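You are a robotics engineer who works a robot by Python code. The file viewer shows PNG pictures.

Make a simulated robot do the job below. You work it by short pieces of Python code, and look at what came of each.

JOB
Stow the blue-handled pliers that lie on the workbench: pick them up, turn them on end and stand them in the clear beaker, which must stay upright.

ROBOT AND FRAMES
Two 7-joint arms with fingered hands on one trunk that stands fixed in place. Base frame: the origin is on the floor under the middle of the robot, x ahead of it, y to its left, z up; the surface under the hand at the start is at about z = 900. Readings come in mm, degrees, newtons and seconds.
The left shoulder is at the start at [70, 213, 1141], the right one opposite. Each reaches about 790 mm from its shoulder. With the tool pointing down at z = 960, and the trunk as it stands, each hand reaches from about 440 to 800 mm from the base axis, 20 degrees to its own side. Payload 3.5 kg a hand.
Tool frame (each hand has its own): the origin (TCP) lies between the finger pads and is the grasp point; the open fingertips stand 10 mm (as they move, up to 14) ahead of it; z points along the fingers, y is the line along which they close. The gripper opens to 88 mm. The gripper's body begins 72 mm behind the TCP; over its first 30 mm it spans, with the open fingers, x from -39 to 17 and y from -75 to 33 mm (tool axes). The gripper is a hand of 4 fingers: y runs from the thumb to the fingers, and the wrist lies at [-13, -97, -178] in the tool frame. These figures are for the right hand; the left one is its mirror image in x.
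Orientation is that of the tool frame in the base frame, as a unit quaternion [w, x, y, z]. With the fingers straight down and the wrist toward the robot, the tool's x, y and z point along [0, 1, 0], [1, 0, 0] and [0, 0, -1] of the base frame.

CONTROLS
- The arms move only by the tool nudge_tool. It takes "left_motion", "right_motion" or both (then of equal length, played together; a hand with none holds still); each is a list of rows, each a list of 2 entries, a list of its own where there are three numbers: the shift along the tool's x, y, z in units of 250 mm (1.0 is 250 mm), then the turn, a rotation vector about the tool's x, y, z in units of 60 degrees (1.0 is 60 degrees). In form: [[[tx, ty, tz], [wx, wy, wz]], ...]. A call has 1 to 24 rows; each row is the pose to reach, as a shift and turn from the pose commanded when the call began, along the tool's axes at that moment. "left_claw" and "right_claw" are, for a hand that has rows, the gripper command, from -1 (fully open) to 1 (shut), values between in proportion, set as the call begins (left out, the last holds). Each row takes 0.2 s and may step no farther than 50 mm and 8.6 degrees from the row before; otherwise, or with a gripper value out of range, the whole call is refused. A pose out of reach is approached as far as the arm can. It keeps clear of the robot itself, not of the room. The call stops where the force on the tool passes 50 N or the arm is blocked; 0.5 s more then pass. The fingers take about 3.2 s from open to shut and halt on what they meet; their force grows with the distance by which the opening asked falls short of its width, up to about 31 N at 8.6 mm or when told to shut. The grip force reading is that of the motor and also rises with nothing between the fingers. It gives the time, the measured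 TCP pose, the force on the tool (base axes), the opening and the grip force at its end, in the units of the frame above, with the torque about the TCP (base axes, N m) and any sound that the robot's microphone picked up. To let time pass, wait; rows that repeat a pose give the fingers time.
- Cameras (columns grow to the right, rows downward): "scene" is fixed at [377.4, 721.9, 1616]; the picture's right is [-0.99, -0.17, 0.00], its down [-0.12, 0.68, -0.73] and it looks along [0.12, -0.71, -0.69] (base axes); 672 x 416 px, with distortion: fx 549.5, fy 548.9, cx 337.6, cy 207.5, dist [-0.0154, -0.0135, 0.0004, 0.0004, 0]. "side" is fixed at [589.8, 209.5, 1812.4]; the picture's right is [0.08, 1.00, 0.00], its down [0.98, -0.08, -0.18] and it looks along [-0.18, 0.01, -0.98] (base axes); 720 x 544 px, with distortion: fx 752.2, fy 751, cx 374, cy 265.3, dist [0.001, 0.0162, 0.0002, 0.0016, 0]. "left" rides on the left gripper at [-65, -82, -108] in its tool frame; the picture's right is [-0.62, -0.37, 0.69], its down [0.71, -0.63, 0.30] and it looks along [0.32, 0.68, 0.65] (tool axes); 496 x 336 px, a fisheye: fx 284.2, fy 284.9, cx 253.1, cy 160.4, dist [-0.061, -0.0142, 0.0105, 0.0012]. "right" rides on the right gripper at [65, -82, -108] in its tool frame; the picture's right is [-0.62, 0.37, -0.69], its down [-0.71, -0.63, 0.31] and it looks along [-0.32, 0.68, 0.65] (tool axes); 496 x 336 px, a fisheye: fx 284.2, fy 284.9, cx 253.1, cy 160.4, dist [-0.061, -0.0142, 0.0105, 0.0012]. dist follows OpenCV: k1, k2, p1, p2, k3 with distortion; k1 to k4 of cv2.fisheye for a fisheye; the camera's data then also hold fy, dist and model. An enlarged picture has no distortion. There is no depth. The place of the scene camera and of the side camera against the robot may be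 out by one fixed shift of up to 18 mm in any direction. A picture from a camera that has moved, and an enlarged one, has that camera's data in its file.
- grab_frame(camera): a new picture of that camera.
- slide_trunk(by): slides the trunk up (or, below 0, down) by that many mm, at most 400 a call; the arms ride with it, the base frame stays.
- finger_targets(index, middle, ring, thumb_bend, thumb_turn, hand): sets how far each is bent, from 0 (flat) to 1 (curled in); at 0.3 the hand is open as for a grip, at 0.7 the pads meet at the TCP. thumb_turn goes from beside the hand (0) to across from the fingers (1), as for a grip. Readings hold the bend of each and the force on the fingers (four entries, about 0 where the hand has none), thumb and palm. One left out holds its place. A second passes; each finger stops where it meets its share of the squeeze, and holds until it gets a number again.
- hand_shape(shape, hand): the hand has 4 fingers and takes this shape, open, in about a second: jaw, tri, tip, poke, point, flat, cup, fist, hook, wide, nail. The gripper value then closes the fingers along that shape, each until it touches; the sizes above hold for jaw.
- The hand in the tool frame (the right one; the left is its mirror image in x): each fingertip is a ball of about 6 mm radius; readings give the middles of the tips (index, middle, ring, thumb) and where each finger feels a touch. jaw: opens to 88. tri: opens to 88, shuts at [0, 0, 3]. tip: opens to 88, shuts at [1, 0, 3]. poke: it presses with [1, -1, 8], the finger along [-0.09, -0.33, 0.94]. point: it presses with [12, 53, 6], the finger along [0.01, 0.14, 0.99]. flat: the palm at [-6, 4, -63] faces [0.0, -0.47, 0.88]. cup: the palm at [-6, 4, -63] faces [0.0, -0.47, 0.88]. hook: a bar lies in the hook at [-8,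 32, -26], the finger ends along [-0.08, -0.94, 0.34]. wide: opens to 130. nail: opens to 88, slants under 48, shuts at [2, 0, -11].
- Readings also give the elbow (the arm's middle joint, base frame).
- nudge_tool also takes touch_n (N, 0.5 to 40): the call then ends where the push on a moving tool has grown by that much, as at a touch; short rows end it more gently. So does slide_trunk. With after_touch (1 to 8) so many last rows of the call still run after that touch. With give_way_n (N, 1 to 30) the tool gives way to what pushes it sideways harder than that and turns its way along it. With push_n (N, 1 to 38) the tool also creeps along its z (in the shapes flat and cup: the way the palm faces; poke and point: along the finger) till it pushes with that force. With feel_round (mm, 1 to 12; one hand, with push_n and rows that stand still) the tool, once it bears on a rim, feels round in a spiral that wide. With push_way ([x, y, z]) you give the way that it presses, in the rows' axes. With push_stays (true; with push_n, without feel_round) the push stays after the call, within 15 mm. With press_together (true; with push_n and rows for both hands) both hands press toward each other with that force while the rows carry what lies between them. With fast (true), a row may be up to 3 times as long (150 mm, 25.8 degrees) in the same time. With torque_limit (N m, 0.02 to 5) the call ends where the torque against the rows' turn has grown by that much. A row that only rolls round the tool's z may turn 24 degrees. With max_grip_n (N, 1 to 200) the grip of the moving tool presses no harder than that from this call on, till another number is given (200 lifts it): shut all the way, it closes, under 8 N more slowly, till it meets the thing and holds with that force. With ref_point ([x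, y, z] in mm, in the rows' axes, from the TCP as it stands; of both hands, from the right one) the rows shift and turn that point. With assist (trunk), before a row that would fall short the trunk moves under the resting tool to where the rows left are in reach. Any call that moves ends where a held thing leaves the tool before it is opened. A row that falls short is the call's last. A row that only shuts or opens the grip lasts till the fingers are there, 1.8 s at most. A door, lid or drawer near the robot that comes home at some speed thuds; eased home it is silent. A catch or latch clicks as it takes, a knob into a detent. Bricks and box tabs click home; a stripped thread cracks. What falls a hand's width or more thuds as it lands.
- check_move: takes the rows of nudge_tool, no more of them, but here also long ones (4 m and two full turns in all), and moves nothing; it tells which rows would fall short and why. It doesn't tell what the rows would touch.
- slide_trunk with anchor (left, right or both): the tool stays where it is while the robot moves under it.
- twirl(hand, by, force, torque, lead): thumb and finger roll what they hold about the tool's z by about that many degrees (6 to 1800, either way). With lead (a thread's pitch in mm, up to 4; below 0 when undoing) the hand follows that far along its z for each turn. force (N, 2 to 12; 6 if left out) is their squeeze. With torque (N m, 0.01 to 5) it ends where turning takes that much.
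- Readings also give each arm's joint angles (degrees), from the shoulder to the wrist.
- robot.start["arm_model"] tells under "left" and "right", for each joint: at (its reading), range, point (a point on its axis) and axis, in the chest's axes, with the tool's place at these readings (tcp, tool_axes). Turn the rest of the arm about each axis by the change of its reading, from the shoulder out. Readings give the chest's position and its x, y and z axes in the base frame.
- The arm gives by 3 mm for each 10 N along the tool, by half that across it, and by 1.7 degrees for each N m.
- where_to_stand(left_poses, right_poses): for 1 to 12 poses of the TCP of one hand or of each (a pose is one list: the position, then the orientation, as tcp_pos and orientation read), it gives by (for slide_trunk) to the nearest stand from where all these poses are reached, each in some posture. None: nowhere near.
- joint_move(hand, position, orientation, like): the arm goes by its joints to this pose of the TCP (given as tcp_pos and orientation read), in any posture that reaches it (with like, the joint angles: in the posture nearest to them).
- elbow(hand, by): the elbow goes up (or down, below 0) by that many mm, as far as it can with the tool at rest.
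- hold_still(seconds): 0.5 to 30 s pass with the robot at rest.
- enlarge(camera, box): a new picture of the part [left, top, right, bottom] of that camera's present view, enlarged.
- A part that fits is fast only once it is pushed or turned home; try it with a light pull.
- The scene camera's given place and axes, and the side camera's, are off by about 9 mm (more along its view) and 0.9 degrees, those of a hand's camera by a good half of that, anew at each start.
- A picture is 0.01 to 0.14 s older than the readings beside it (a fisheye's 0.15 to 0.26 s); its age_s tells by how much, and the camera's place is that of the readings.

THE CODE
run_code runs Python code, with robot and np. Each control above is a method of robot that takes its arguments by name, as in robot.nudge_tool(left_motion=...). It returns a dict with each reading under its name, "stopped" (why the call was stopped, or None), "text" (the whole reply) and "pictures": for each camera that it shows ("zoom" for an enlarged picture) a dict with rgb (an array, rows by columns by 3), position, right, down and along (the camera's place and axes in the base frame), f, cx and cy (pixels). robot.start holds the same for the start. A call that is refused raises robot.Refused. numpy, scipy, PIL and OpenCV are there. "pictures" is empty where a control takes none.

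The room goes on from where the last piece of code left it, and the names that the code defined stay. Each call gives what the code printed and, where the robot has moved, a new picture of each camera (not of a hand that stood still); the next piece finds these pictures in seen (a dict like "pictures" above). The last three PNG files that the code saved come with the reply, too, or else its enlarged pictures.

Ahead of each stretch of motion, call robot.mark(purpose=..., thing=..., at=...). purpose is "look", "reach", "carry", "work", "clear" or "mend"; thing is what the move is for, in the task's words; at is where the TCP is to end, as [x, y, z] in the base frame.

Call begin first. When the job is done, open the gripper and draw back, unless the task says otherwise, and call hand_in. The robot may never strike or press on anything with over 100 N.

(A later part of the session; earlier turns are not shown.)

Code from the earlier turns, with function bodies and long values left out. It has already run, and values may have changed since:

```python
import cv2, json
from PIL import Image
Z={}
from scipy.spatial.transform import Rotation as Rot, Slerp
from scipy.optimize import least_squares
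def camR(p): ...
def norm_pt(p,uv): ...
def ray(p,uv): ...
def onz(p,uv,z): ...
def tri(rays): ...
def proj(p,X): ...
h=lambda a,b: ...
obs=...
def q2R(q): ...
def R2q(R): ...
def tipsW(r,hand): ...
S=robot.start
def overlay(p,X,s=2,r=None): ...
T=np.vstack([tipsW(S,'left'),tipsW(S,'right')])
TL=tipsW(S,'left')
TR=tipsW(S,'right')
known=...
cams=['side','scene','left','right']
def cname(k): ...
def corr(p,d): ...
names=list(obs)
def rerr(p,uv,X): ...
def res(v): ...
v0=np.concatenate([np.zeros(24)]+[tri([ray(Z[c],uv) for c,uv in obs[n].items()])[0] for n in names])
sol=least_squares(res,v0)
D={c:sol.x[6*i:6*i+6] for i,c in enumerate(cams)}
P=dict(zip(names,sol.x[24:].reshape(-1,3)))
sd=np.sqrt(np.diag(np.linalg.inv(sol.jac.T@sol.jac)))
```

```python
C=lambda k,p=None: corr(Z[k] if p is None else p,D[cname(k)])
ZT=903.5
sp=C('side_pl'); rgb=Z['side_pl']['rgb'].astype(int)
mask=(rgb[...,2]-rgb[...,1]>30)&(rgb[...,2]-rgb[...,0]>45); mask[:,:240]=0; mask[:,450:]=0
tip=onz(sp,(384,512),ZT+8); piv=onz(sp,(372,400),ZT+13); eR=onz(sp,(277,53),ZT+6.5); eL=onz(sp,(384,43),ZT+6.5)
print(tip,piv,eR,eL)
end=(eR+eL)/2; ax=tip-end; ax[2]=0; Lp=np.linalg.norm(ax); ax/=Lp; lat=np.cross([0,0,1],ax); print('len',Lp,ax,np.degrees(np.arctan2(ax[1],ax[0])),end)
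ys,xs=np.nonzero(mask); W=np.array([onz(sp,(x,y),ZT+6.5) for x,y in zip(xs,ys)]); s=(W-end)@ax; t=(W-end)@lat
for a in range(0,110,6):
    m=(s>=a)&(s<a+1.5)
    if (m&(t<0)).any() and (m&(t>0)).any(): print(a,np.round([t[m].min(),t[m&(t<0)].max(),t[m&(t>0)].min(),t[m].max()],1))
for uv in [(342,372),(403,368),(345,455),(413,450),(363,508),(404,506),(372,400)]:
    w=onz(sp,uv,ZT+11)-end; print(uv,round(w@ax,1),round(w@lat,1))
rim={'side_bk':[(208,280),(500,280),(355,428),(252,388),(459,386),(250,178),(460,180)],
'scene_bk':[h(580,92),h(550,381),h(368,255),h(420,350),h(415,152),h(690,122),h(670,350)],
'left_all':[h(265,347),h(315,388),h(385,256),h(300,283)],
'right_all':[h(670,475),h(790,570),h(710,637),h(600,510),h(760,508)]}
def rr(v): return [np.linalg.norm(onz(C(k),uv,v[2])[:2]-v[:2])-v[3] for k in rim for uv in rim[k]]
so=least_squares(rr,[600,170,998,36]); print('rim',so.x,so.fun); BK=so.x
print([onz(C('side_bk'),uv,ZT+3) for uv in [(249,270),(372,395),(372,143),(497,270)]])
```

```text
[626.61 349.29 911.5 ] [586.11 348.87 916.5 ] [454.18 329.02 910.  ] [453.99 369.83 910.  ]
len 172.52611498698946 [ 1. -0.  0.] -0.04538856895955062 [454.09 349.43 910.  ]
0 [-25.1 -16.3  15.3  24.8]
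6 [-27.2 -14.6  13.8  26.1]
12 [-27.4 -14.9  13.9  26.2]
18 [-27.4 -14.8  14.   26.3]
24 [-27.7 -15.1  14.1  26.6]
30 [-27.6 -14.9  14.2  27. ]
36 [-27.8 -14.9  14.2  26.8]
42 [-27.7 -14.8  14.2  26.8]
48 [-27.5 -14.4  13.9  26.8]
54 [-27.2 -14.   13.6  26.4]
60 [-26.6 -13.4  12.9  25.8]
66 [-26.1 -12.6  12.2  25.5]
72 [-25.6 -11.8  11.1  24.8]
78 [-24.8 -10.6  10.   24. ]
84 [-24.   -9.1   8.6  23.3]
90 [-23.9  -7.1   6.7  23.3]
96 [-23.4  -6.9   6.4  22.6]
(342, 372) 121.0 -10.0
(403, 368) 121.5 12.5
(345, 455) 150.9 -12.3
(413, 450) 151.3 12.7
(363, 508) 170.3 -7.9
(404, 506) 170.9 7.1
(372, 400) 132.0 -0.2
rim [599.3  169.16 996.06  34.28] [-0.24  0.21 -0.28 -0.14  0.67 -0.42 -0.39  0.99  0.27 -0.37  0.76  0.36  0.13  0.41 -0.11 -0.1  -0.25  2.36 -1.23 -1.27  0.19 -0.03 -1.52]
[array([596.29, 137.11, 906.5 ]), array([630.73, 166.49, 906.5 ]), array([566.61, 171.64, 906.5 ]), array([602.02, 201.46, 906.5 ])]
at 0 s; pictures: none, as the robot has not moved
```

```python
def pose(r,hand='left'): return np.array(r[hand+'_tcp_pos'],float),q2R(r[hand+'_orientation'])
def mkrows(p0,R0,poses):
    return [[(R0.T@(np.array(p)-p0)/250).tolist(),(np.degrees(Rot.from_matrix(R0.T@R).as_rotvec())/60).tolist()] for p,R in poses]
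Rg=np.array([[1,0,0],[0,-1,0],[0,0,-1.]]).T
def Rf(phi):
    f=np.radians(phi); return np.array([[0,0,-1],[-np.sin(f),np.cos(f),0],[np.cos(f),np.sin(f),0]]).T
def slerp(Ra,Rb,t): return Ra@Rot.from_rotvec(Rot.from_matrix(Ra.T@Rb).as_rotvec()*t).as_matrix()
p0,R0=pose(S)
G=np.array([499,349.2,ZT+10])
for phi in (-110,-90,-75,-60):
    A=np.array([599,169,1150]); Lf=G+[0,0,70]
    ps=[((p0+G+[0,0,60])/2,slerp(R0,Rg,.5)),(G+[0,0,60],Rg),(G,Rg),(Lf,Rg)]
    for t_ in (.25,.5,.75,1): ps.append((Lf+(A-Lf)*np.array([t_,t_**2,t_**.6]),slerp(Rg,Rf(phi),t_)))
    ps+=[(A-[0,0,117],Rf(phi)),(A-[0,0,100]-Rf(phi)[:,2]*90,Rf(phi))]
    r=robot.check_move(left_motion=mkrows(p0,R0,ps)); print(phi,np.degrees(Rot.from_matrix(Rg.T@Rf(phi)).magnitude()),r['text'])
# handle thickness from scene view
sc=C('scene_pl'); rgb=Z['scene_pl']['rgb'].astype(int); m=(rgb[...,2]-rgb[...,1]>36)
for x in (310,380,450,520):
    yy=np.nonzero(m[150:,x])[0]+150; br=np.nonzero(np.diff(yy)>3)[0]
    e=[yy[0]-.5]+[v for b in br for v in (yy[b]+.5,yy[b+1]-.5)]+[yy[-1]+.5]
    print(x,[np.round(onz(sc,(x,y),ZT+6.5)[:2]-end[:2],1) for y in e])
```

```text
-110 109.20747972534417 left hand would fall short: row 5, 6, 7, 8, 9, 10 (row 5: the arm would meet the robot's body; short by 48.0 mm and 18.0 degrees; another posture of the arm reaches the last pose; with assist the robot looks for a place from which the rows are in reach)
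left fingertips at the last pose, as now bent (base frame): [[674.0, 233.0, 1056.0], [675.0, 232.0, 1042.0], [676.0, 235.0, 1028.0], [581.0, 268.0, 1051.0]]
-90 119.99999999999999 left hand would fall short: row 5, 6, 7, 8, 9, 10 (row 5: the arm would meet the robot's body; short by 42.0 mm and 17.0 degrees; another posture of the arm reaches the last pose; with assist the robot looks for a place from which the rows are in reach)
left fingertips at the last pose, as now bent (base frame): [[647.0, 255.0, 1056.0], [648.0, 254.0, 1042.0], [648.0, 257.0, 1028.0], [548.0, 256.0, 1051.0]]
-75 129.0065716046778 left hand would fall short: row 5 (row 5: the arm would meet the robot's body; short by 30.0 mm and 13.0 degrees; another posture of the arm reaches the last pose; with assist the robot looks for a place from which the rows are in reach)
left fingertips at the last pose, as now bent (base frame): [[622.0, 265.0, 1056.0], [624.0, 264.0, 1042.0], [623.0, 267.0, 1028.0], [527.0, 240.0, 1051.0]]
-60 138.59037789072914 every row is in reach
left fingertips at the last pose, as now bent (base frame): [[596.0, 268.0, 1056.0], [598.0, 268.0, 1042.0], [596.0, 270.0, 1028.0], [510.0, 219.0, 1051.0]]
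310 [array([ 97.7, -25.9]), array([92.8, -8.8]), array([88.7,  5.4]), array([84.1, 21.5])]
380 [array([ 74.8, -27.4]), array([ 71.2, -13.7]), array([64.9, 10.4]), array([61.1, 24.7])]
450 [array([ 52.2, -29.2]), array([ 48.9, -15.5]), array([42.1, 12.5]), array([39. , 25.4])]
520 [array([ 29.2, -29. ]), array([ 26.3, -16. ]), array([20. , 12.9]), array([17.2, 25.5])]
at 0 s; pictures: scene, side
```

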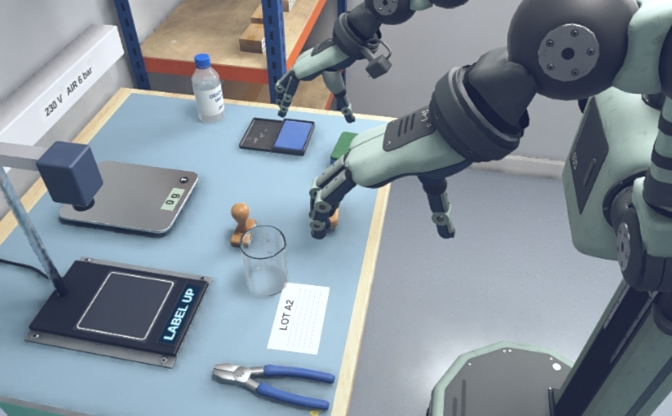

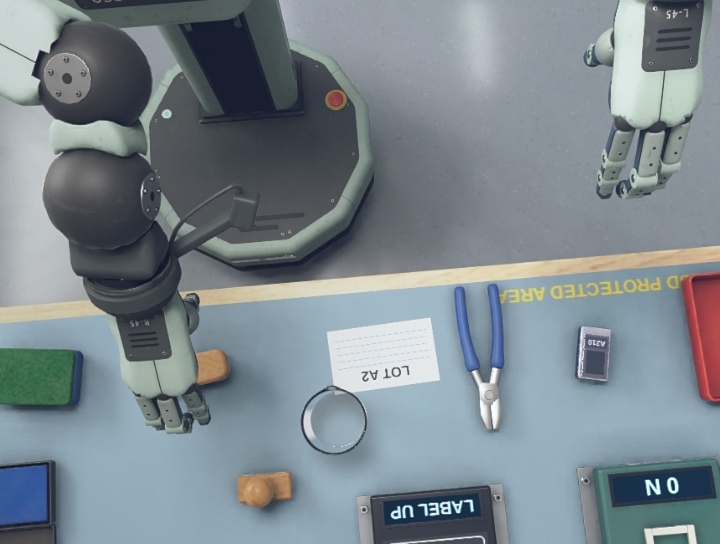

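```python
AM=S['arm_model']['left']; at=np.array(AM['at']); JP=np.array(AM['point']); JA=np.array(AM['axis']); JR=np.array(AM['range'])
chest=np.array(S['chest position']); CA=np.array(S['chest axes']).T
def fk(q,chest=chest):
    R=np.eye(3);t=np.zeros(3);pts=[]
    for i in range(7):
        pts.append(R@JP[i]+t)
        Ri=Rot.from_rotvec(JA[i]/np.linalg.norm(JA[i])*np.radians(q[i]-at[i])).as_matrix()
        t=t+R@(JP[i]-Ri@JP[i]);R=R@Ri
    return CA@(R@np.array(AM['tcp'])+t)+chest, CA@R@np.array(AM['tool_axes']).T, np.array(pts)@CA.T+chest
def ik(p,R,q0,w=0.02):
    def f(q):
        a,B,_=fk(q); return np.concatenate([a-p,np.degrees(Rot.from_matrix(R.T@B).as_rotvec())*4,w*(q-q0),0.004*(q-JR.mean(1))])
    s=least_squares(f,np.clip(q0,JR[:,0]+.1,JR[:,1]-.1),bounds=(JR[:,0],JR[:,1])); return s.x,np.abs(s.fun[:6]).max()
def trace(ps,q):
    for p,R in ps:
        q,e=ik(p,R,q); _,_,pts=fk(q); cam=p+R@[-65,-82,-108]
        u=pts[5]-pts[3]; tt=np.clip((cam-pts[3])@u/(u@u),0,1)
        print(np.round(p),np.round(q),round(e,1),'elb',np.round(pts[3]),'wr',np.round(pts[5]),'cam-fore',round(np.linalg.norm(cam-pts[3]-tt*u)),'tip',np.round(p+R[:,0]*128))
    return q
Rz=lambda a: Rot.from_euler('z',a,degrees=True).as_matrix()
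Ry=lambda a: Rot.from_euler('y',a,degrees=True).as_matrix()
PG=G+[0,0,60]
for yaw in (30,45):
    ps=[(p0+(PG-p0)*t_,slerp(R0,Rg,t_)) for t_ in (.25,.5,.75,1)]+[(G,Rg),(G+[0,0,40],Rg)]
    Lf=G+[0,0,40]
    for t_ in np.linspace(0,1,7)[1:]: ps.append((Lf+(A-Lf)*np.array([t_**1.5,t_**2,1-(1-t_)**2]),Rz(yaw*(1-(1-t_)**2))@Ry(90*t_)@Rg))
    RF=ps[-1][1]
    ps+=[(A-[0,0,117],RF),(A-[0,0,100]-RF[:,2]*90,RF)]
    trace(ps,at)
    print(robot.check_move(left_motion=mkrows(p0,R0,ps))['text'])
```

```text
[ 425.  385. 1218.] [162.   3. -64.  86. -81. -37.  -8.] 0.0 elb [ 173.  255. 1416.] wr [ 340.  434. 1395.] cam-fore 86 tip [ 474.  503. 1217.]
[ 450.  373. 1136.] [151.  11. -57.  84. -84. -36. -28.] 0.0 elb [ 220.  293. 1384.] wr [ 390.  450. 1314.] cam-fore 91 tip [ 540.  464. 1136.]
[ 474.  361. 1055.] [139.  21. -44.  74. -84. -41. -44.] 0.0 elb [ 263.  334. 1329.] wr [ 449.  455. 1233.] cam-fore 96 tip [ 593.  410. 1055.]
[499. 349. 974.] [120.  31. -20.  54. -84. -58. -51.] 0.0 elb [ 298.  373. 1239.] wr [ 511.  446. 1151.] cam-fore 94 tip [627. 349. 974.]
[499. 349. 914.] [112.  29. -23.  54. -81. -50. -59.] 0.0 elb [ 313.  366. 1212.] wr [ 512.  446. 1091.] cam-fore 100 tip [627. 349. 914.]
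[499. 349. 954.] [118.  30. -22.  55. -82. -55. -55.] 0.0 elb [ 303.  370. 1233.] wr [ 512.  446. 1131.] cam-fore 97 tip [627. 349. 954.]
[ 506.  344. 1014.] [119.  41.  13.  51. -51. -89. -49.] 0.0 elb [ 282.  400. 1229.] wr [ 548.  449. 1182.] cam-fore 64 tip [628. 364. 980.]
[ 518.  329. 1063.] [ 112.   38.   36.   36.  -23. -107.  -49.] 0.0 elb [ 304.  382. 1208.] wr [ 586.  451. 1210.] cam-fore 29 tip [624. 361. 999.]
[ 534.  304. 1101.] [ 108.   32.   43.   25.   -0. -115.  -53.] 9.4 elb [ 324.  351. 1203.] wr [ 605.  441. 1219.] cam-fore 27 tip [ 618.  339. 1010.]
[ 553.  269. 1128.] [ 104.   31.   58.   24.    0. -115.  -33.] 22.2 elb [ 331.  345. 1189.] wr [ 615.  423. 1207.] cam-fore 53 tip [ 611.  298. 1017.]
[ 575.  224. 1145.] [  96.   27.   75.   18.    0. -115.  -14.] 30.3 elb [ 345.  320. 1164.] wr [ 631.  392. 1178.] cam-fore 76 tip [ 604.  240. 1021.]
[ 599.  169. 1150.] [  90.   19.   90.   11.   -0. -114.    0.] 37.2 elb [ 359.  278. 1139.] wr [ 646.  344. 1137.] cam-fore 93 tip [ 599.  169. 1022.]
[ 599  169 1033] [  80.   19.   85.   11.   -0. -112.  -12.] 43.4 elb [ 354.  279. 1087.] wr [ 636.  345. 1034.] cam-fore 82 tip [599. 169. 905.]
[ 677.  214. 1050.] [  82.   22.   86.   11.   -0. -105.   -9.] 92.0 elb [ 351.  298. 1100.] wr [ 630.  384. 1060.] cam-fore 122 tip [677. 214. 922.]
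left hand would fall short: row 7, 8, 9, 10, 11, 12, 13, 14 (row 7: the arm would meet the robot's body; short by 15.0 mm and 4.0 degrees; no clear posture reaches the last pose from here; with assist the robot looks for a place from which the rows are in reach)
left fingertips at the last pose, as now bent (base frame): [[699.0, 169.0, 1056.0], [698.0, 168.0, 1042.0], [701.0, 169.0, 1028.0], [650.0, 255.0, 1051.0]]
[ 425.  385. 1218.] [162.   3. -64.  86. -81. -37.  -8.] 0.0 elb [ 173.  255. 1416.] wr [ 340.  434. 1395.] cam-fore 86 tip [ 474.  503. 1217.]
[ 450.  373. 1136.] [151.  11. -57.  84. -84. -36. -28.] 0.0 elb [ 220.  293. 1384.] wr [ 390.  450. 1314.] cam-fore 91 tip [ 540.  464. 1136.]
[ 474.  361. 1055.] [139.  21. -44.  74. -84. -41. -44.] 0.0 elb [ 263.  334. 1329.] wr [ 449.  455. 1233.] cam-fore 96 tip [ 593.  410. 1055.]
[499. 349. 974.] [120.  31. -20.  54. -84. -58. -51.] 0.0 elb [ 298.  373. 1239.] wr [ 511.  446. 1151.] cam-fore 94 tip [627. 349. 974.]
[499. 349. 914.] [112.  29. -23.  54. -81. -50. -59.] 0.0 elb [ 313.  366. 1212.] wr [ 512.  446. 1091.] cam-fore 100 tip [627. 349. 914.]
[499. 349. 954.] [118.  30. -22.  55. -82. -55. -55.] 0.0 elb [ 303.  370. 1233.] wr [ 512.  446. 1131.] cam-fore 97 tip [627. 349. 954.]
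[ 506.  344. 1014.] [121.  41.   9.  53. -55. -84. -43.] 0.0 elb [ 279.  401. 1234.] wr [ 539.  452. 1182.] cam-fore 67 tip [626. 374. 980.]
[ 518.  329. 1063.] [116.  42.  31.  44. -31. -99. -38.] 0.0 elb [ 287.  399. 1219.] wr [ 568.  459. 1210.] cam-fore 45 tip [619. 376. 999.]
[ 534.  304. 1101.] [ 108.   37.   48.   29.  -11. -108.  -35.] 0.0 elb [ 312.  374. 1199.] wr [ 592.  459. 1218.] cam-fore 46 tip [ 610.  354. 1010.]
[ 553.  269. 1128.] [ 100.   29.   62.   13.    0. -115.  -27.] 2.7 elb [ 338.  333. 1176.] wr [ 609.  446. 1206.] cam-fore 61 tip [ 602.  310. 1017.]
[ 575.  224. 1145.] [  95.   25.   77.   11.    0. -112.  -12.] 5.9 elb [ 348.  313. 1160.] wr [ 625.  414. 1178.] cam-fore 80 tip [ 599.  247. 1021.]
[ 599.  169. 1150.] [  90.   20.   90.   11.    0. -105.   -0.] 8.5 elb [ 356.  288. 1139.] wr [ 642.  363. 1137.] cam-fore 93 tip [ 599.  169. 1022.]
[ 599  169 1033] [  79.   20.   88.   11.   -0. -104.  -12.] 15.3 elb [ 351.  287. 1083.] wr [ 630.  362. 1026.] cam-fore 84 tip [599. 169. 905.]
[ 663.  233. 1050.] [  81.   26.   89.   11.   -0. -100.   -9.] 57.7 elb [ 345.  313. 1097.] wr [ 619.  414. 1053.] cam-fore 99 tip [663. 233. 922.]
left hand would fall short: row 8, 9, 10, 11, 12, 13, 14 (row 8: the arm would meet the robot's body; short by 50.0 mm and 18.0 degrees; no clear posture reaches the last pose from here; with assist the robot looks for a place from which the rows are in reach)
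left fingertips at the last pose, as now bent (base frame): [[695.0, 195.0, 1056.0], [695.0, 194.0, 1042.0], [697.0, 196.0, 1028.0], [625.0, 266.0, 1051.0]]
at 0 s; pictures: scene, side
```

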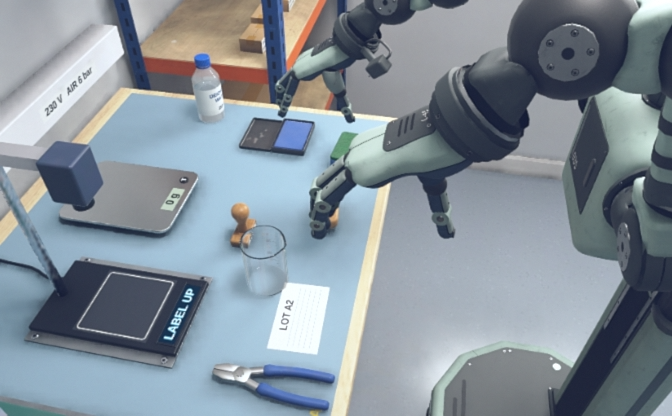

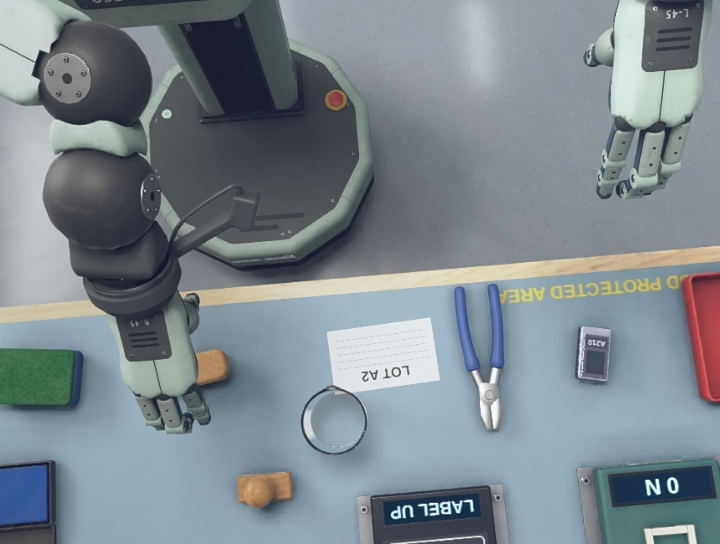

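```python
for yaw in (120,135):
    ps=[(p0+(PG-p0)*t_,slerp(R0,Rg,t_)) for t_ in (.25,.5,.75,1)]+[(G,Rg),(G+[0,0,40],Rg)]
    Lf=G+[0,0,40]
    for t_ in np.linspace(0,1,7)[1:]: ps.append((Lf+(A-Lf)*np.array([t_**1,t_**2,1-(1-t_)**1.5]),Rz(yaw*(1-(1-t_)**1.5))@Ry(90*t_**1.3)@Rg))
    RF=ps[-1][1]
    ps+=[(A-[0,0,117],RF),(A-[0,0,100]-RF[:,2]*90,RF)]
    trace(ps,at)
    print(robot.check_move(left_motion=mkrows(p0,R0,ps))['text'])
```

```text
[ 425.  385. 1218.] [162.   3. -64.  86. -81. -37.  -8.] 0.0 elb [ 173.  255. 1416.] wr [ 340.  434. 1395.] cam-fore 86 tip [ 474.  503. 1217.]
[ 450.  373. 1136.] [151.  11. -57.  84. -84. -36. -28.] 0.0 elb [ 220.  293. 1384.] wr [ 390.  450. 1314.] cam-fore 91 tip [ 540.  464. 1136.]
[ 474.  361. 1055.] [139.  21. -44.  74. -84. -41. -44.] 0.0 elb [ 263.  334. 1329.] wr [ 449.  455. 1233.] cam-fore 96 tip [ 593.  410. 1055.]
[499. 349. 974.] [120.  31. -20.  54. -84. -58. -51.] 0.0 elb [ 298.  373. 1239.] wr [ 511.  446. 1151.] cam-fore 94 tip [627. 349. 974.]
[499. 349. 914.] [112.  29. -23.  54. -81. -50. -59.] 0.0 elb [ 313.  366. 1212.] wr [ 512.  446. 1091.] cam-fore 100 tip [627. 349. 914.]
[499. 349. 954.] [118.  30. -22.  55. -82. -55. -55.] 0.0 elb [ 303.  370. 1233.] wr [ 512.  446. 1131.] cam-fore 97 tip [627. 349. 954.]
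[ 516.  344. 1001.] [128.  29. -24.  64. -71. -49. -35.] 0.0 elb [ 285.  364. 1277.] wr [ 504.  448. 1174.] cam-fore 90 tip [627. 405. 981.]
[ 532.  329. 1043.] [136.  30. -20.  69. -60. -47. -13.] 0.0 elb [ 263.  369. 1302.] wr [ 498.  448. 1204.] cam-fore 92 tip [601. 426. 996.]
[ 549.  304. 1081.] [144.  31. -19.  79. -51. -38.   5.] 0.0 elb [ 237.  372. 1326.] wr [ 479.  438. 1216.] cam-fore 102 tip [ 571.  405. 1004.]
[ 566.  269. 1112.] [152.  31. -17.  94. -43. -20.  17.] 0.0 elb [ 210.  373. 1347.] wr [ 451.  406. 1209.] cam-fore 105 tip [ 556.  345. 1010.]
[ 582.  224. 1137.] [154.  33. -10. 108. -38.   6.  26.] 0.0 elb [ 201.  378. 1349.] wr [ 428.  348. 1183.] cam-fore 105 tip [ 567.  263. 1016.]
[ 599.  169. 1150.] [143.  35.   4. 114. -44.  32.  26.] 0.0 elb [ 240.  379. 1318.] wr [ 426.  275. 1137.] cam-fore 105 tip [ 599.  169. 1022.]
[ 599  169 1033] [117.  36.   8. 107. -62.  35.   8.] 0.0 elb [ 297.  383. 1225.] wr [ 426.  275. 1020.] cam-fore 104 tip [599. 169. 905.]
[ 554.  247. 1050.] [129.  48.  -6. 113. -66.  22.   4.] 0.0 elb [ 241.  432. 1242.] wr [ 381.  352. 1037.] cam-fore 104 tip [554. 247. 922.]
every row is in reach
left fingertips at the last pose, as now bent (base frame): [[596.0, 268.0, 1056.0], [598.0, 268.0, 1042.0], [596.0, 270.0, 1028.0], [510.0, 219.0, 1051.0]]
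[ 425.  385. 1218.] [162.   3. -64.  86. -81. -37.  -8.] 0.0 elb [ 173.  255. 1416.] wr [ 340.  434. 1395.] cam-fore 86 tip [ 474.  503. 1217.]
[ 450.  373. 1136.] [151.  11. -57.  84. -84. -36. -28.] 0.0 elb [ 220.  293. 1384.] wr [ 390.  450. 1314.] cam-fore 91 tip [ 540.  464. 1136.]
[ 474.  361. 1055.] [139.  21. -44.  74. -84. -41. -44.] 0.0 elb [ 263.  334. 1329.] wr [ 449.  455. 1233.] cam-fore 96 tip [ 593.  410. 1055.]
[499. 349. 974.] [120.  31. -20.  54. -84. -58. -51.] 0.0 elb [ 298.  373. 1239.] wr [ 511.  446. 1151.] cam-fore 94 tip [627. 349. 974.]
[499. 349. 914.] [112.  29. -23.  54. -81. -50. -59.] 0.0 elb [ 313.  366. 1212.] wr [ 512.  446. 1091.] cam-fore 100 tip [627. 349. 914.]
[499. 349. 954.] [118.  30. -22.  55. -82. -55. -55.] 0.0 elb [ 303.  370. 1233.] wr [ 512.  446. 1131.] cam-fore 97 tip [627. 349. 954.]
[ 516.  344. 1001.] [130.  27. -27.  67. -69. -46. -35.] 0.0 elb [ 283.  358. 1286.] wr [ 497.  447. 1174.] cam-fore 93 tip [623. 412. 981.]
[ 532.  329. 1043.] [139.  27. -25.  76. -58. -40. -12.] 0.0 elb [ 257.  357. 1319.] wr [ 484.  443. 1204.] cam-fore 96 tip [589. 434. 996.]
[ 549.  304. 1081.] [149.  26. -24.  89. -47. -28.   7.] 0.0 elb [ 226.  353. 1350.] wr [ 458.  425. 1216.] cam-fore 104 tip [ 554.  407. 1004.]
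[ 566.  269. 1112.] [157.  25. -21. 105. -38.  -6.  22.] 0.0 elb [ 197.  345. 1374.] wr [ 425.  379. 1209.] cam-fore 105 tip [ 541.  342. 1010.]
[ 582.  224. 1137.] [158.  24. -11. 118. -31.  24.  36.] 0.0 elb [ 195.  336. 1379.] wr [ 403.  307. 1183.] cam-fore 105 tip [ 558.  258. 1016.]
[ 599.  169. 1150.] [147.  23.   5. 122. -29.  55.  43.] 0.0 elb [ 242.  327. 1353.] wr [ 405.  226. 1137.] cam-fore 105 tip [ 599.  169. 1022.]
[ 599  169 1033] [118.  21.   1. 113. -72.  63.   8.] 0.0 elb [ 326.  319. 1245.] wr [ 405.  226. 1021.] cam-fore 99 tip [599. 169. 905.]
[ 535.  233. 1050.] [123.  42.  -4. 127. -84.  46. -16.] 0.0 elb [ 270.  409. 1235.] wr [ 341.  290. 1037.] cam-fore 102 tip [535. 233. 922.]
every row is in reach
left fingertips at the last pose, as now bent (base frame): [[570.0, 264.0, 1056.0], [572.0, 264.0, 1042.0], [570.0, 266.0, 1028.0], [500.0, 195.0, 1051.0]]
at 0 s; pictures: scene, side
```

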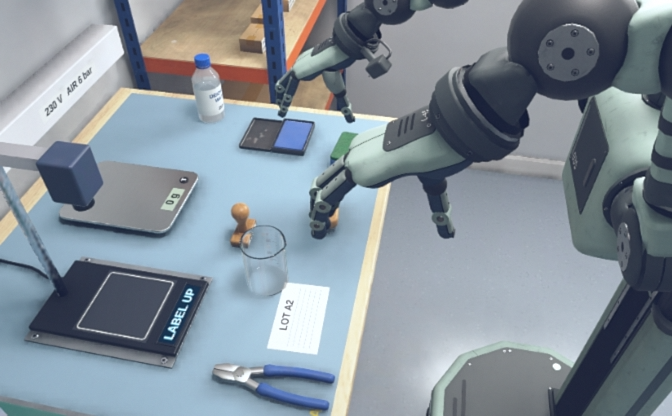

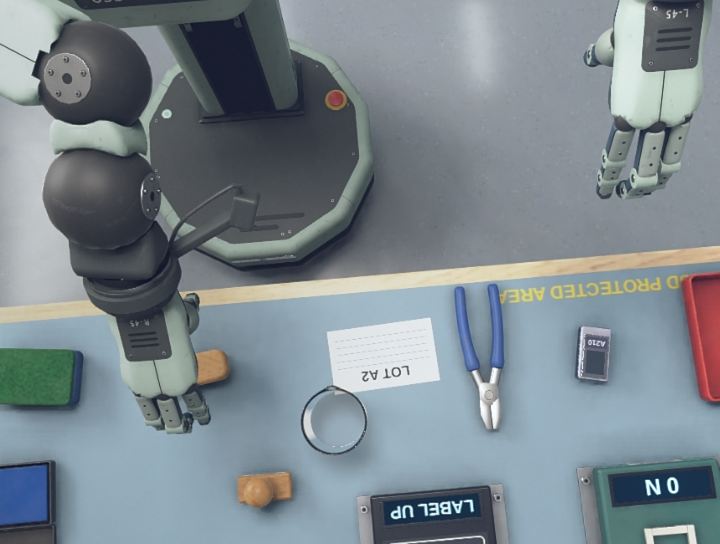

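```python
def ease(n,a=0.25):
    t=np.linspace(0,1,n+1)[1:]; v=1/(1-a)
    return np.where(t<a,v*t*t/(2*a),np.where(t>1-a,1-v*(1-t)**2/(2*a),v*(t-a/2)))
def steps(p0,R0,ps):
    al=[(p0,R0)]+ps
    return max(np.linalg.norm(b[0]-a[0]) for a,b in zip(al,al[1:])),max(np.degrees(Rot.from_matrix(a[1].T@b[1]).magnitude()) for a,b in zip(al,al[1:]))
def show(r):
    print('\n'.join(l for l in r['text'].split('\n') if not l.startswith('right_') or 'tcp' in l))
G=np.array([498,349.2,ZT+10]); PG=G+[0,0,32]
ps=[(p0+(PG-p0)*np.array([1-(1-t_)**1.5,1-(1-t_)**1.5,t_]),slerp(R0,Rg,t_)) for t_ in ease(16)]
print(steps(p0,R0,ps)); rows=mkrows(p0,R0,ps); ck=robot.check_move(left_motion=rows)['text']; print(ck)
assert 'every row' in ck
robot.mark(purpose='reach',thing='blue-handled pliers',at=G.tolist())
r=robot.nudge_tool(left_motion=rows,left_claw=-0.68); show(r)
```

```text
(np.float64(31.852565861940818), np.float64(7.500004776085913))
every row is in reach
left fingertips at the last pose, as now bent (base frame): [[492.0, 299.0, 945.0], [506.0, 298.0, 944.0], [520.0, 298.0, 947.0], [497.0, 398.0, 946.0]]
time: 4.4
left_tcp_pos: [495.7, 347.2, 948.2]
left_orientation: [-0.001, 1.0, 0.001, 0.0]
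left_ft_force: [-0.4, -0.4, -0.9]
left_torque: [0.0, -0.01, 0.0]
left_opening: 72.3
left_grasp_force: 0.1
left_shape: jaw
left_bend: [0.36, 0.37, 0.37, 0.38, 0.98]
left_finger forces: [0.0, 0.0, 0.0, 0.0, 0.0, 0.0]
left_fingertips: [[-4.9, 42.8, 2.7], [8.9, 43.1, 2.6], [23.1, 43.5, 0.5], [-0.1, -42.2, 1.8]]
left_joint angles: [123.8, 30.0, -19.9, 66.2, -67.8, -56.9, -68.0]
left_elbow: [292.8, 369.8, 1258.5]
right_tcp_pos: [533.8, 64.9, 1168.2]
left joints allow a turn about the tool's z of: [20.0, -340.0]
trunk travel left (down, up): [-704.0, 136.0]
chest position: [3.7, 2.8, 1140.8]
chest axes: [[1.0, 0.0, -0.0033], [0.0, 1.0, -0.0017], [0.0033, 0.0017, 1.0]]
at 4 s; pictures: scene, left, side
```

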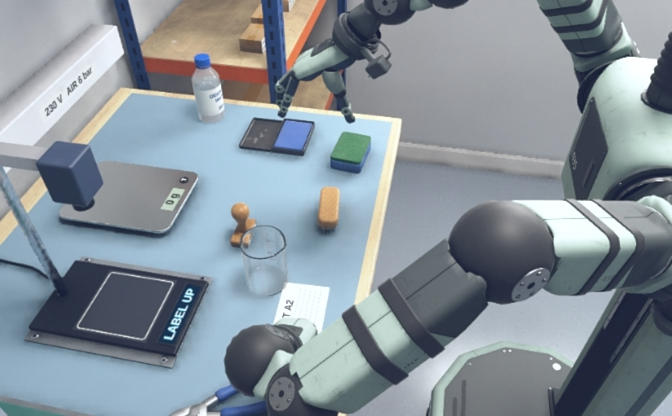

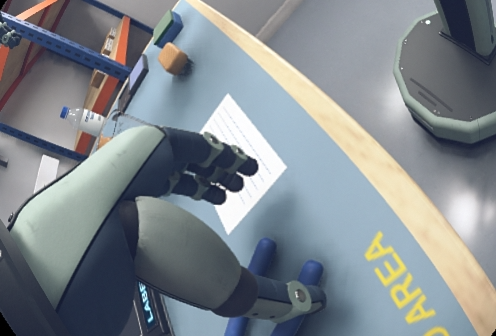

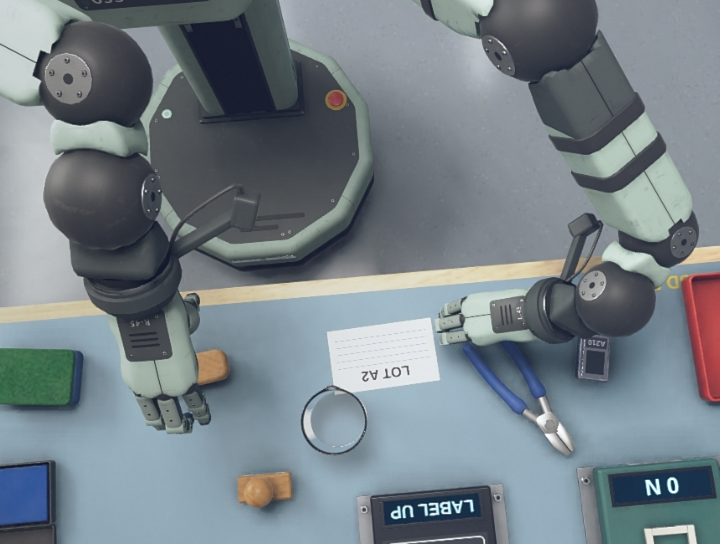

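```python
r1=r
Z['side_pl2']=robot.enlarge(camera='side',box=[420,290,620,470])['pictures']['zoom']
Z['left_2']=robot.enlarge(camera='left',box=[170,85,360,336])['pictures']['zoom']
Z['side_bk2']=robot.enlarge(camera='side',box=[275,360,395,480])['pictures']['zoom']
Image.fromarray(overlay(C('side_pl2'),np.vstack([tipsW(r,'left'),P['A'],P['B']]),2,6)).save('a.png')
Image.fromarray(overlay(C('left_2'),np.vstack([tipsW(r,'left'),P['A'],P['B'],P['C']]),2,6)).save('b.png')
Image.fromarray(Z['side_bk2']['rgb']).save('c.png')
```

```text
at 4 s; pictures: a.png, b.png, c.png
```

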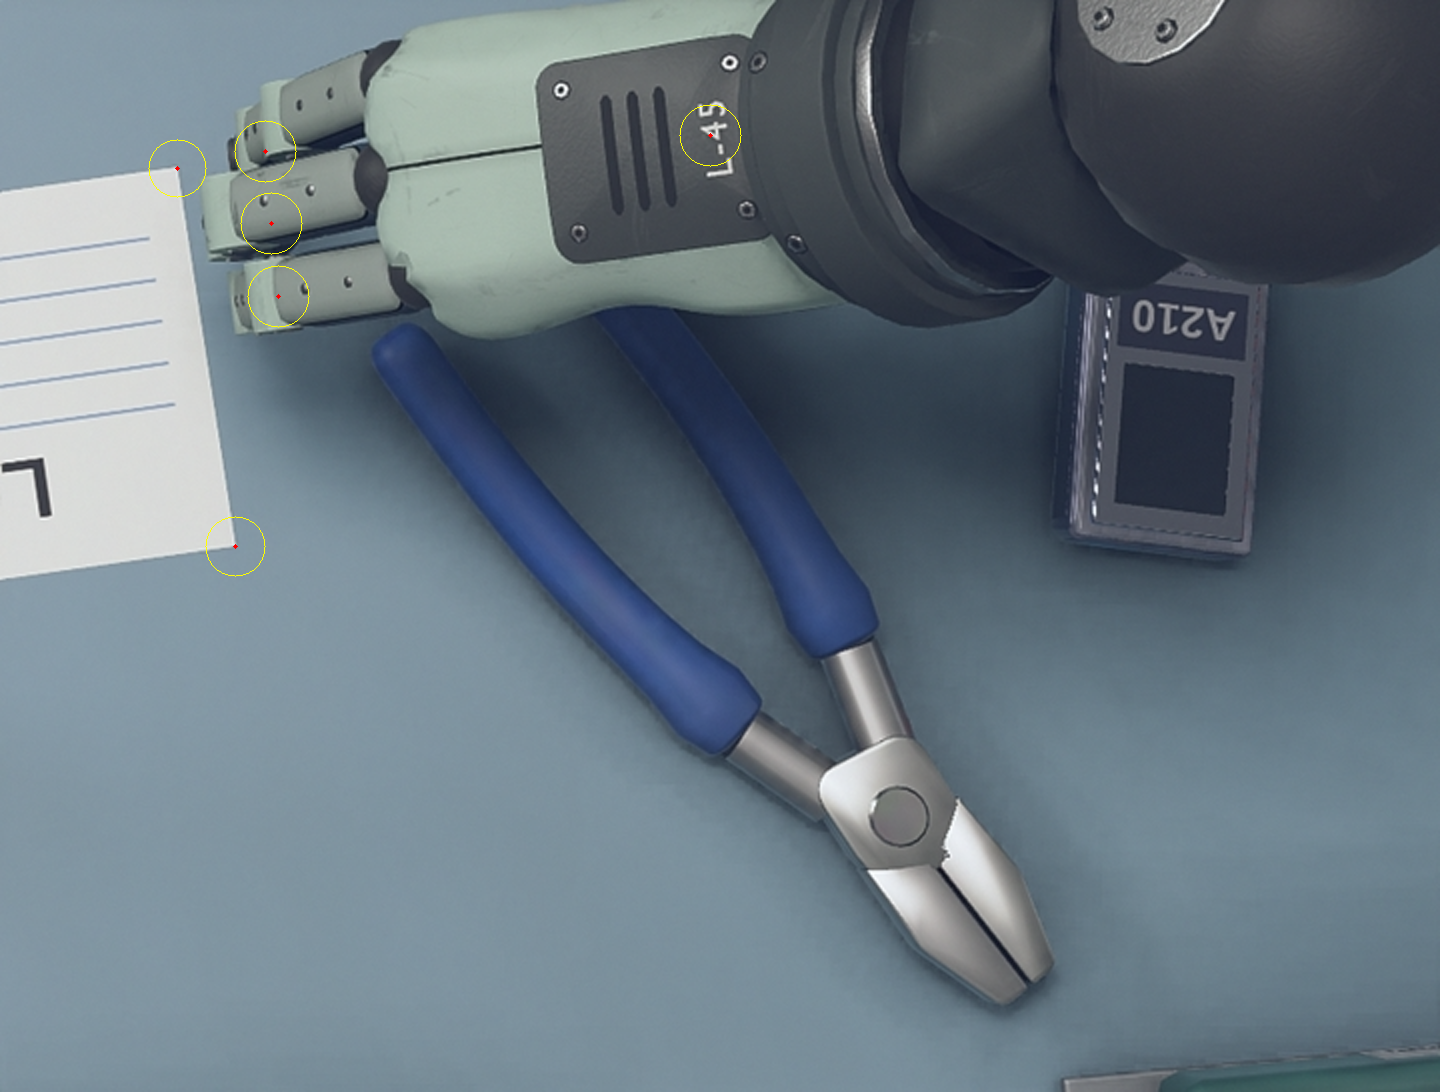

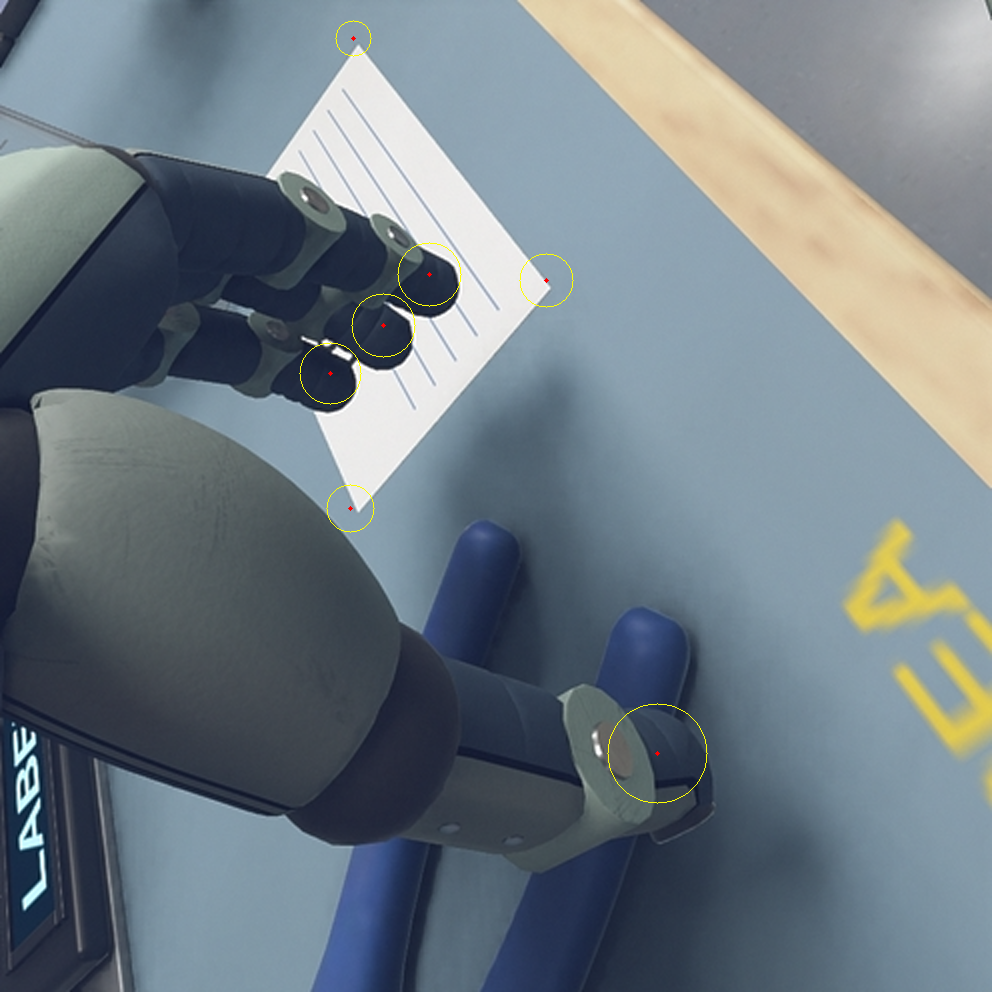

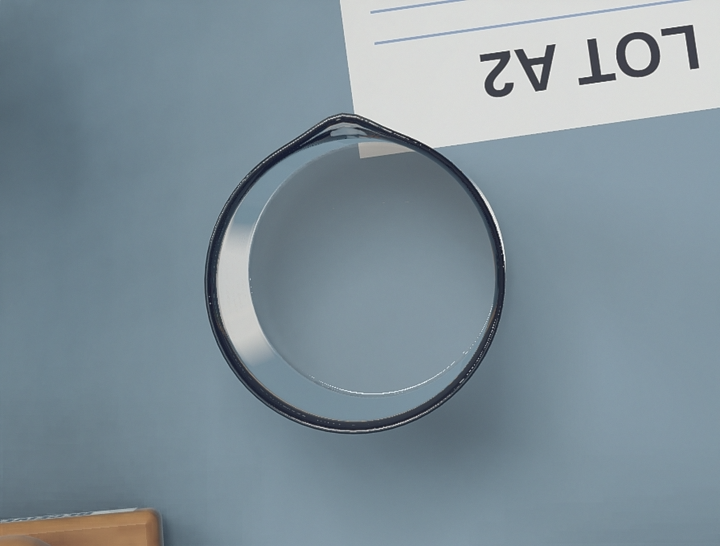

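```python
obs['A']['left_2']=h(551,287);obs['B']['left_2']=h(358,512);obs['C']['left_2']=h(359,45)
T1=tipsW(r1,'left')
known+=[('left_2',h(428,286),T1[0]),('left_2',h(382,339),T1[1]),('left_2',h(327,383),T1[2]),('left_2',h(657,762),T1[3]),('side_pl2',h(262,151),T1[0]),('side_pl2',h(274,299),T1[2])]
sol=least_squares(res,sol.x); D={c:sol.x[6*i:6*i+6] for i,c in enumerate(cams)}; P=dict(zip(names,sol.x[24:].reshape(-1,3)))
print(sol.cost,np.abs(sol.fun).max(),D,P)
ZT=P['A'][2]
so=least_squares(rr,[600,170,998,36]); print('rim',so.x); BK=so.x
sp=C('side_pl2')
tip=onz(sp,h(1030,987),ZT+8); piv=onz(sp,h(898,816),ZT+13); eR=onz(sp,h(390,330),ZT+6.5)
print(tip,piv,eR)
mod=np.array([[172.5,0],[132,-.2],[0,-20.4]]); W=np.array([tip,piv,eR])[:,:2]
f=lambda v:((mod@Rz(v[2])[:2,:2].T+v[:2])-W).ravel()
s_=least_squares(f,[510,350,35]); print(s_.x,s_.fun); PL=s_.x
print('hand cam handle ends',onz(C('left_2'),h(487,552),ZT+6.5),onz(C('left_2'),h(650,647),ZT+6.5), np.array([[6,-20.8],[6,20]])@Rz(PL[2])[:2,:2].T+PL[:2])
Rg2=Rz(PL[2])@Rg; G2=np.append(PL[:2],ZT+9)+Rz(PL[2])@[44,-.4,0]; print(G2, 'thumb',G2+Rg2@[0,-50,0], 'A210',onz(sp,h(1058,530),ZT),onz(sp,h(1068,295),ZT))
```

```text
49.896883005088874 4.109631007792757 {'side': array([ 6.32, -6.75, -1.59,  0.07, -0.05,  0.54]), 'scene': array([-2.72, -2.89,  0.55,  0.16, -0.37, -0.83]), 'left': array([-4.17, -6.84,  8.62, -0.45, -0.02,  0.44]), 'right': array([ 2.89,  0.84, -2.06, -0.24, -0.61,  0.27])} {'A': array([488.04, 291.13, 901.86]), 'B': array([563.84, 294.82, 901.85]), 'C': array([494.57, 164.9 , 901.83]), 'D': array([569.19, 168.08, 901.83]), 'piv': array([586.59, 349.19, 915.24]), 'spout': array([560.9 , 169.79, 997.73]), 'plate': array([690.25, 183.19, 904.69]), 'plate2': array([689.74, 354.53, 903.02]), 'knob': array([667.95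,  79.72, 960.87]), 'hR': array([460.02, 329.03, 907.76]), 'hL': array([460.25, 370.01, 908.11])}
rim [599.52 169.16 994.75  34.34]
[661.35 438.07 909.86] [626.82 415.84 914.86] [524.62 329.36 908.36]
[514.29 346.94  31.69] [-0.28 -0.5  -0.11  0.28  0.39  0.22]
hand cam handle ends [529.98 331.33 908.36] [508.37 366.06 908.36] [[530.32 332.4 ]
 [508.89 367.11]]
[551.94 369.72 910.86] thumb [525.67 412.26 910.86] A210 [575.26 457.5  901.86] [529.34 465.86 901.86]
at 4 s; pictures: none, as the robot has not moved
```

```python
p1,R1=pose(r1); PG2=G2.copy(); PG2[2]=928
ps=[(p1+(PG2-p1)*np.array([t_,t_,t_**3]),slerp(R1,Rg2,t_)) for t_ in ease(7)]
print(steps(p1,R1,ps)); rows=mkrows(p1,R1,ps); ck=robot.check_move(left_motion=rows+mkrows(p1,R1,[(G2,Rg2)]))['text']; print(ck)
assert 'every row' in ck
robot.mark(purpose='reach',thing='blue-handled pliers',at=G2.tolist())
r2=robot.nudge_tool(left_motion=rows); show(r2)
Z['side_pl3']=robot.enlarge(camera='side',box=[420,290,620,470])['pictures']['zoom']
Z['left_3']=robot.enlarge(camera='left',box=[150,85,380,336])['pictures']['zoom']
M=np.array([[6,-20.8,6.5],[6,20,6.5],[132,0,13],[172.5,0,8]])@Rz(PL[2]).T+np.append(PL[:2],ZT)
Image.fromarray(overlay(C('side_pl3'),np.vstack([tipsW(r2,'left'),M]),2,6)).save('a.png')
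Image.fromarray(overlay(C('left_3'),np.vstack([tipsW(r2,'left'),M]),2,6)).save('b.png')
```

```text
(np.float64(12.799231442625892), np.float64(6.015148150495694))
every row is in reach
left fingertips at the last pose, as now bent (base frame): [[572.0, 331.0, 906.0], [583.0, 338.0, 906.0], [595.0, 345.0, 909.0], [531.0, 407.0, 907.0]]
time: 6.3
left_tcp_pos: [555.8, 369.6, 926.0]
left_orientation: [0.002, 0.962, 0.272, -0.001]
left_ft_force: [0.2, 1.6, 1.0]
left_torque: [0.0, 0.01, -0.01]
left_opening: 72.3
left_grasp_force: 0.1
left_shape: jaw
left_bend: [0.36, 0.37, 0.37, 0.38, 0.98]
left_finger forces: [0.1, 0.0, 0.0, 0.0, 0.0, 0.0]
left_fingertips: [[-4.9, 42.8, 2.7], [8.9, 43.1, 2.6], [23.1, 43.5, 0.5], [-0.1, -42.2, 1.8]]
left_joint angles: [122.1, 31.1, -18.3, 65.8, -52.7, -40.1, -54.8]
left_elbow: [293.0, 372.5, 1246.6]
right_tcp_pos: [533.9, 65.0, 1168.3]
left joints allow a turn about the tool's z of: [30.0, -220.0]
trunk travel left (down, up): [-704.0, 136.0]
chest position: [3.9, 3.0, 1140.8]
chest axes: [[1.0, 0.0, -0.0034], [0.0, 1.0, -0.0019], [0.0034, 0.0019, 1.0]]
at 6 s; pictures: scene, left, side, a.png, b.png
```

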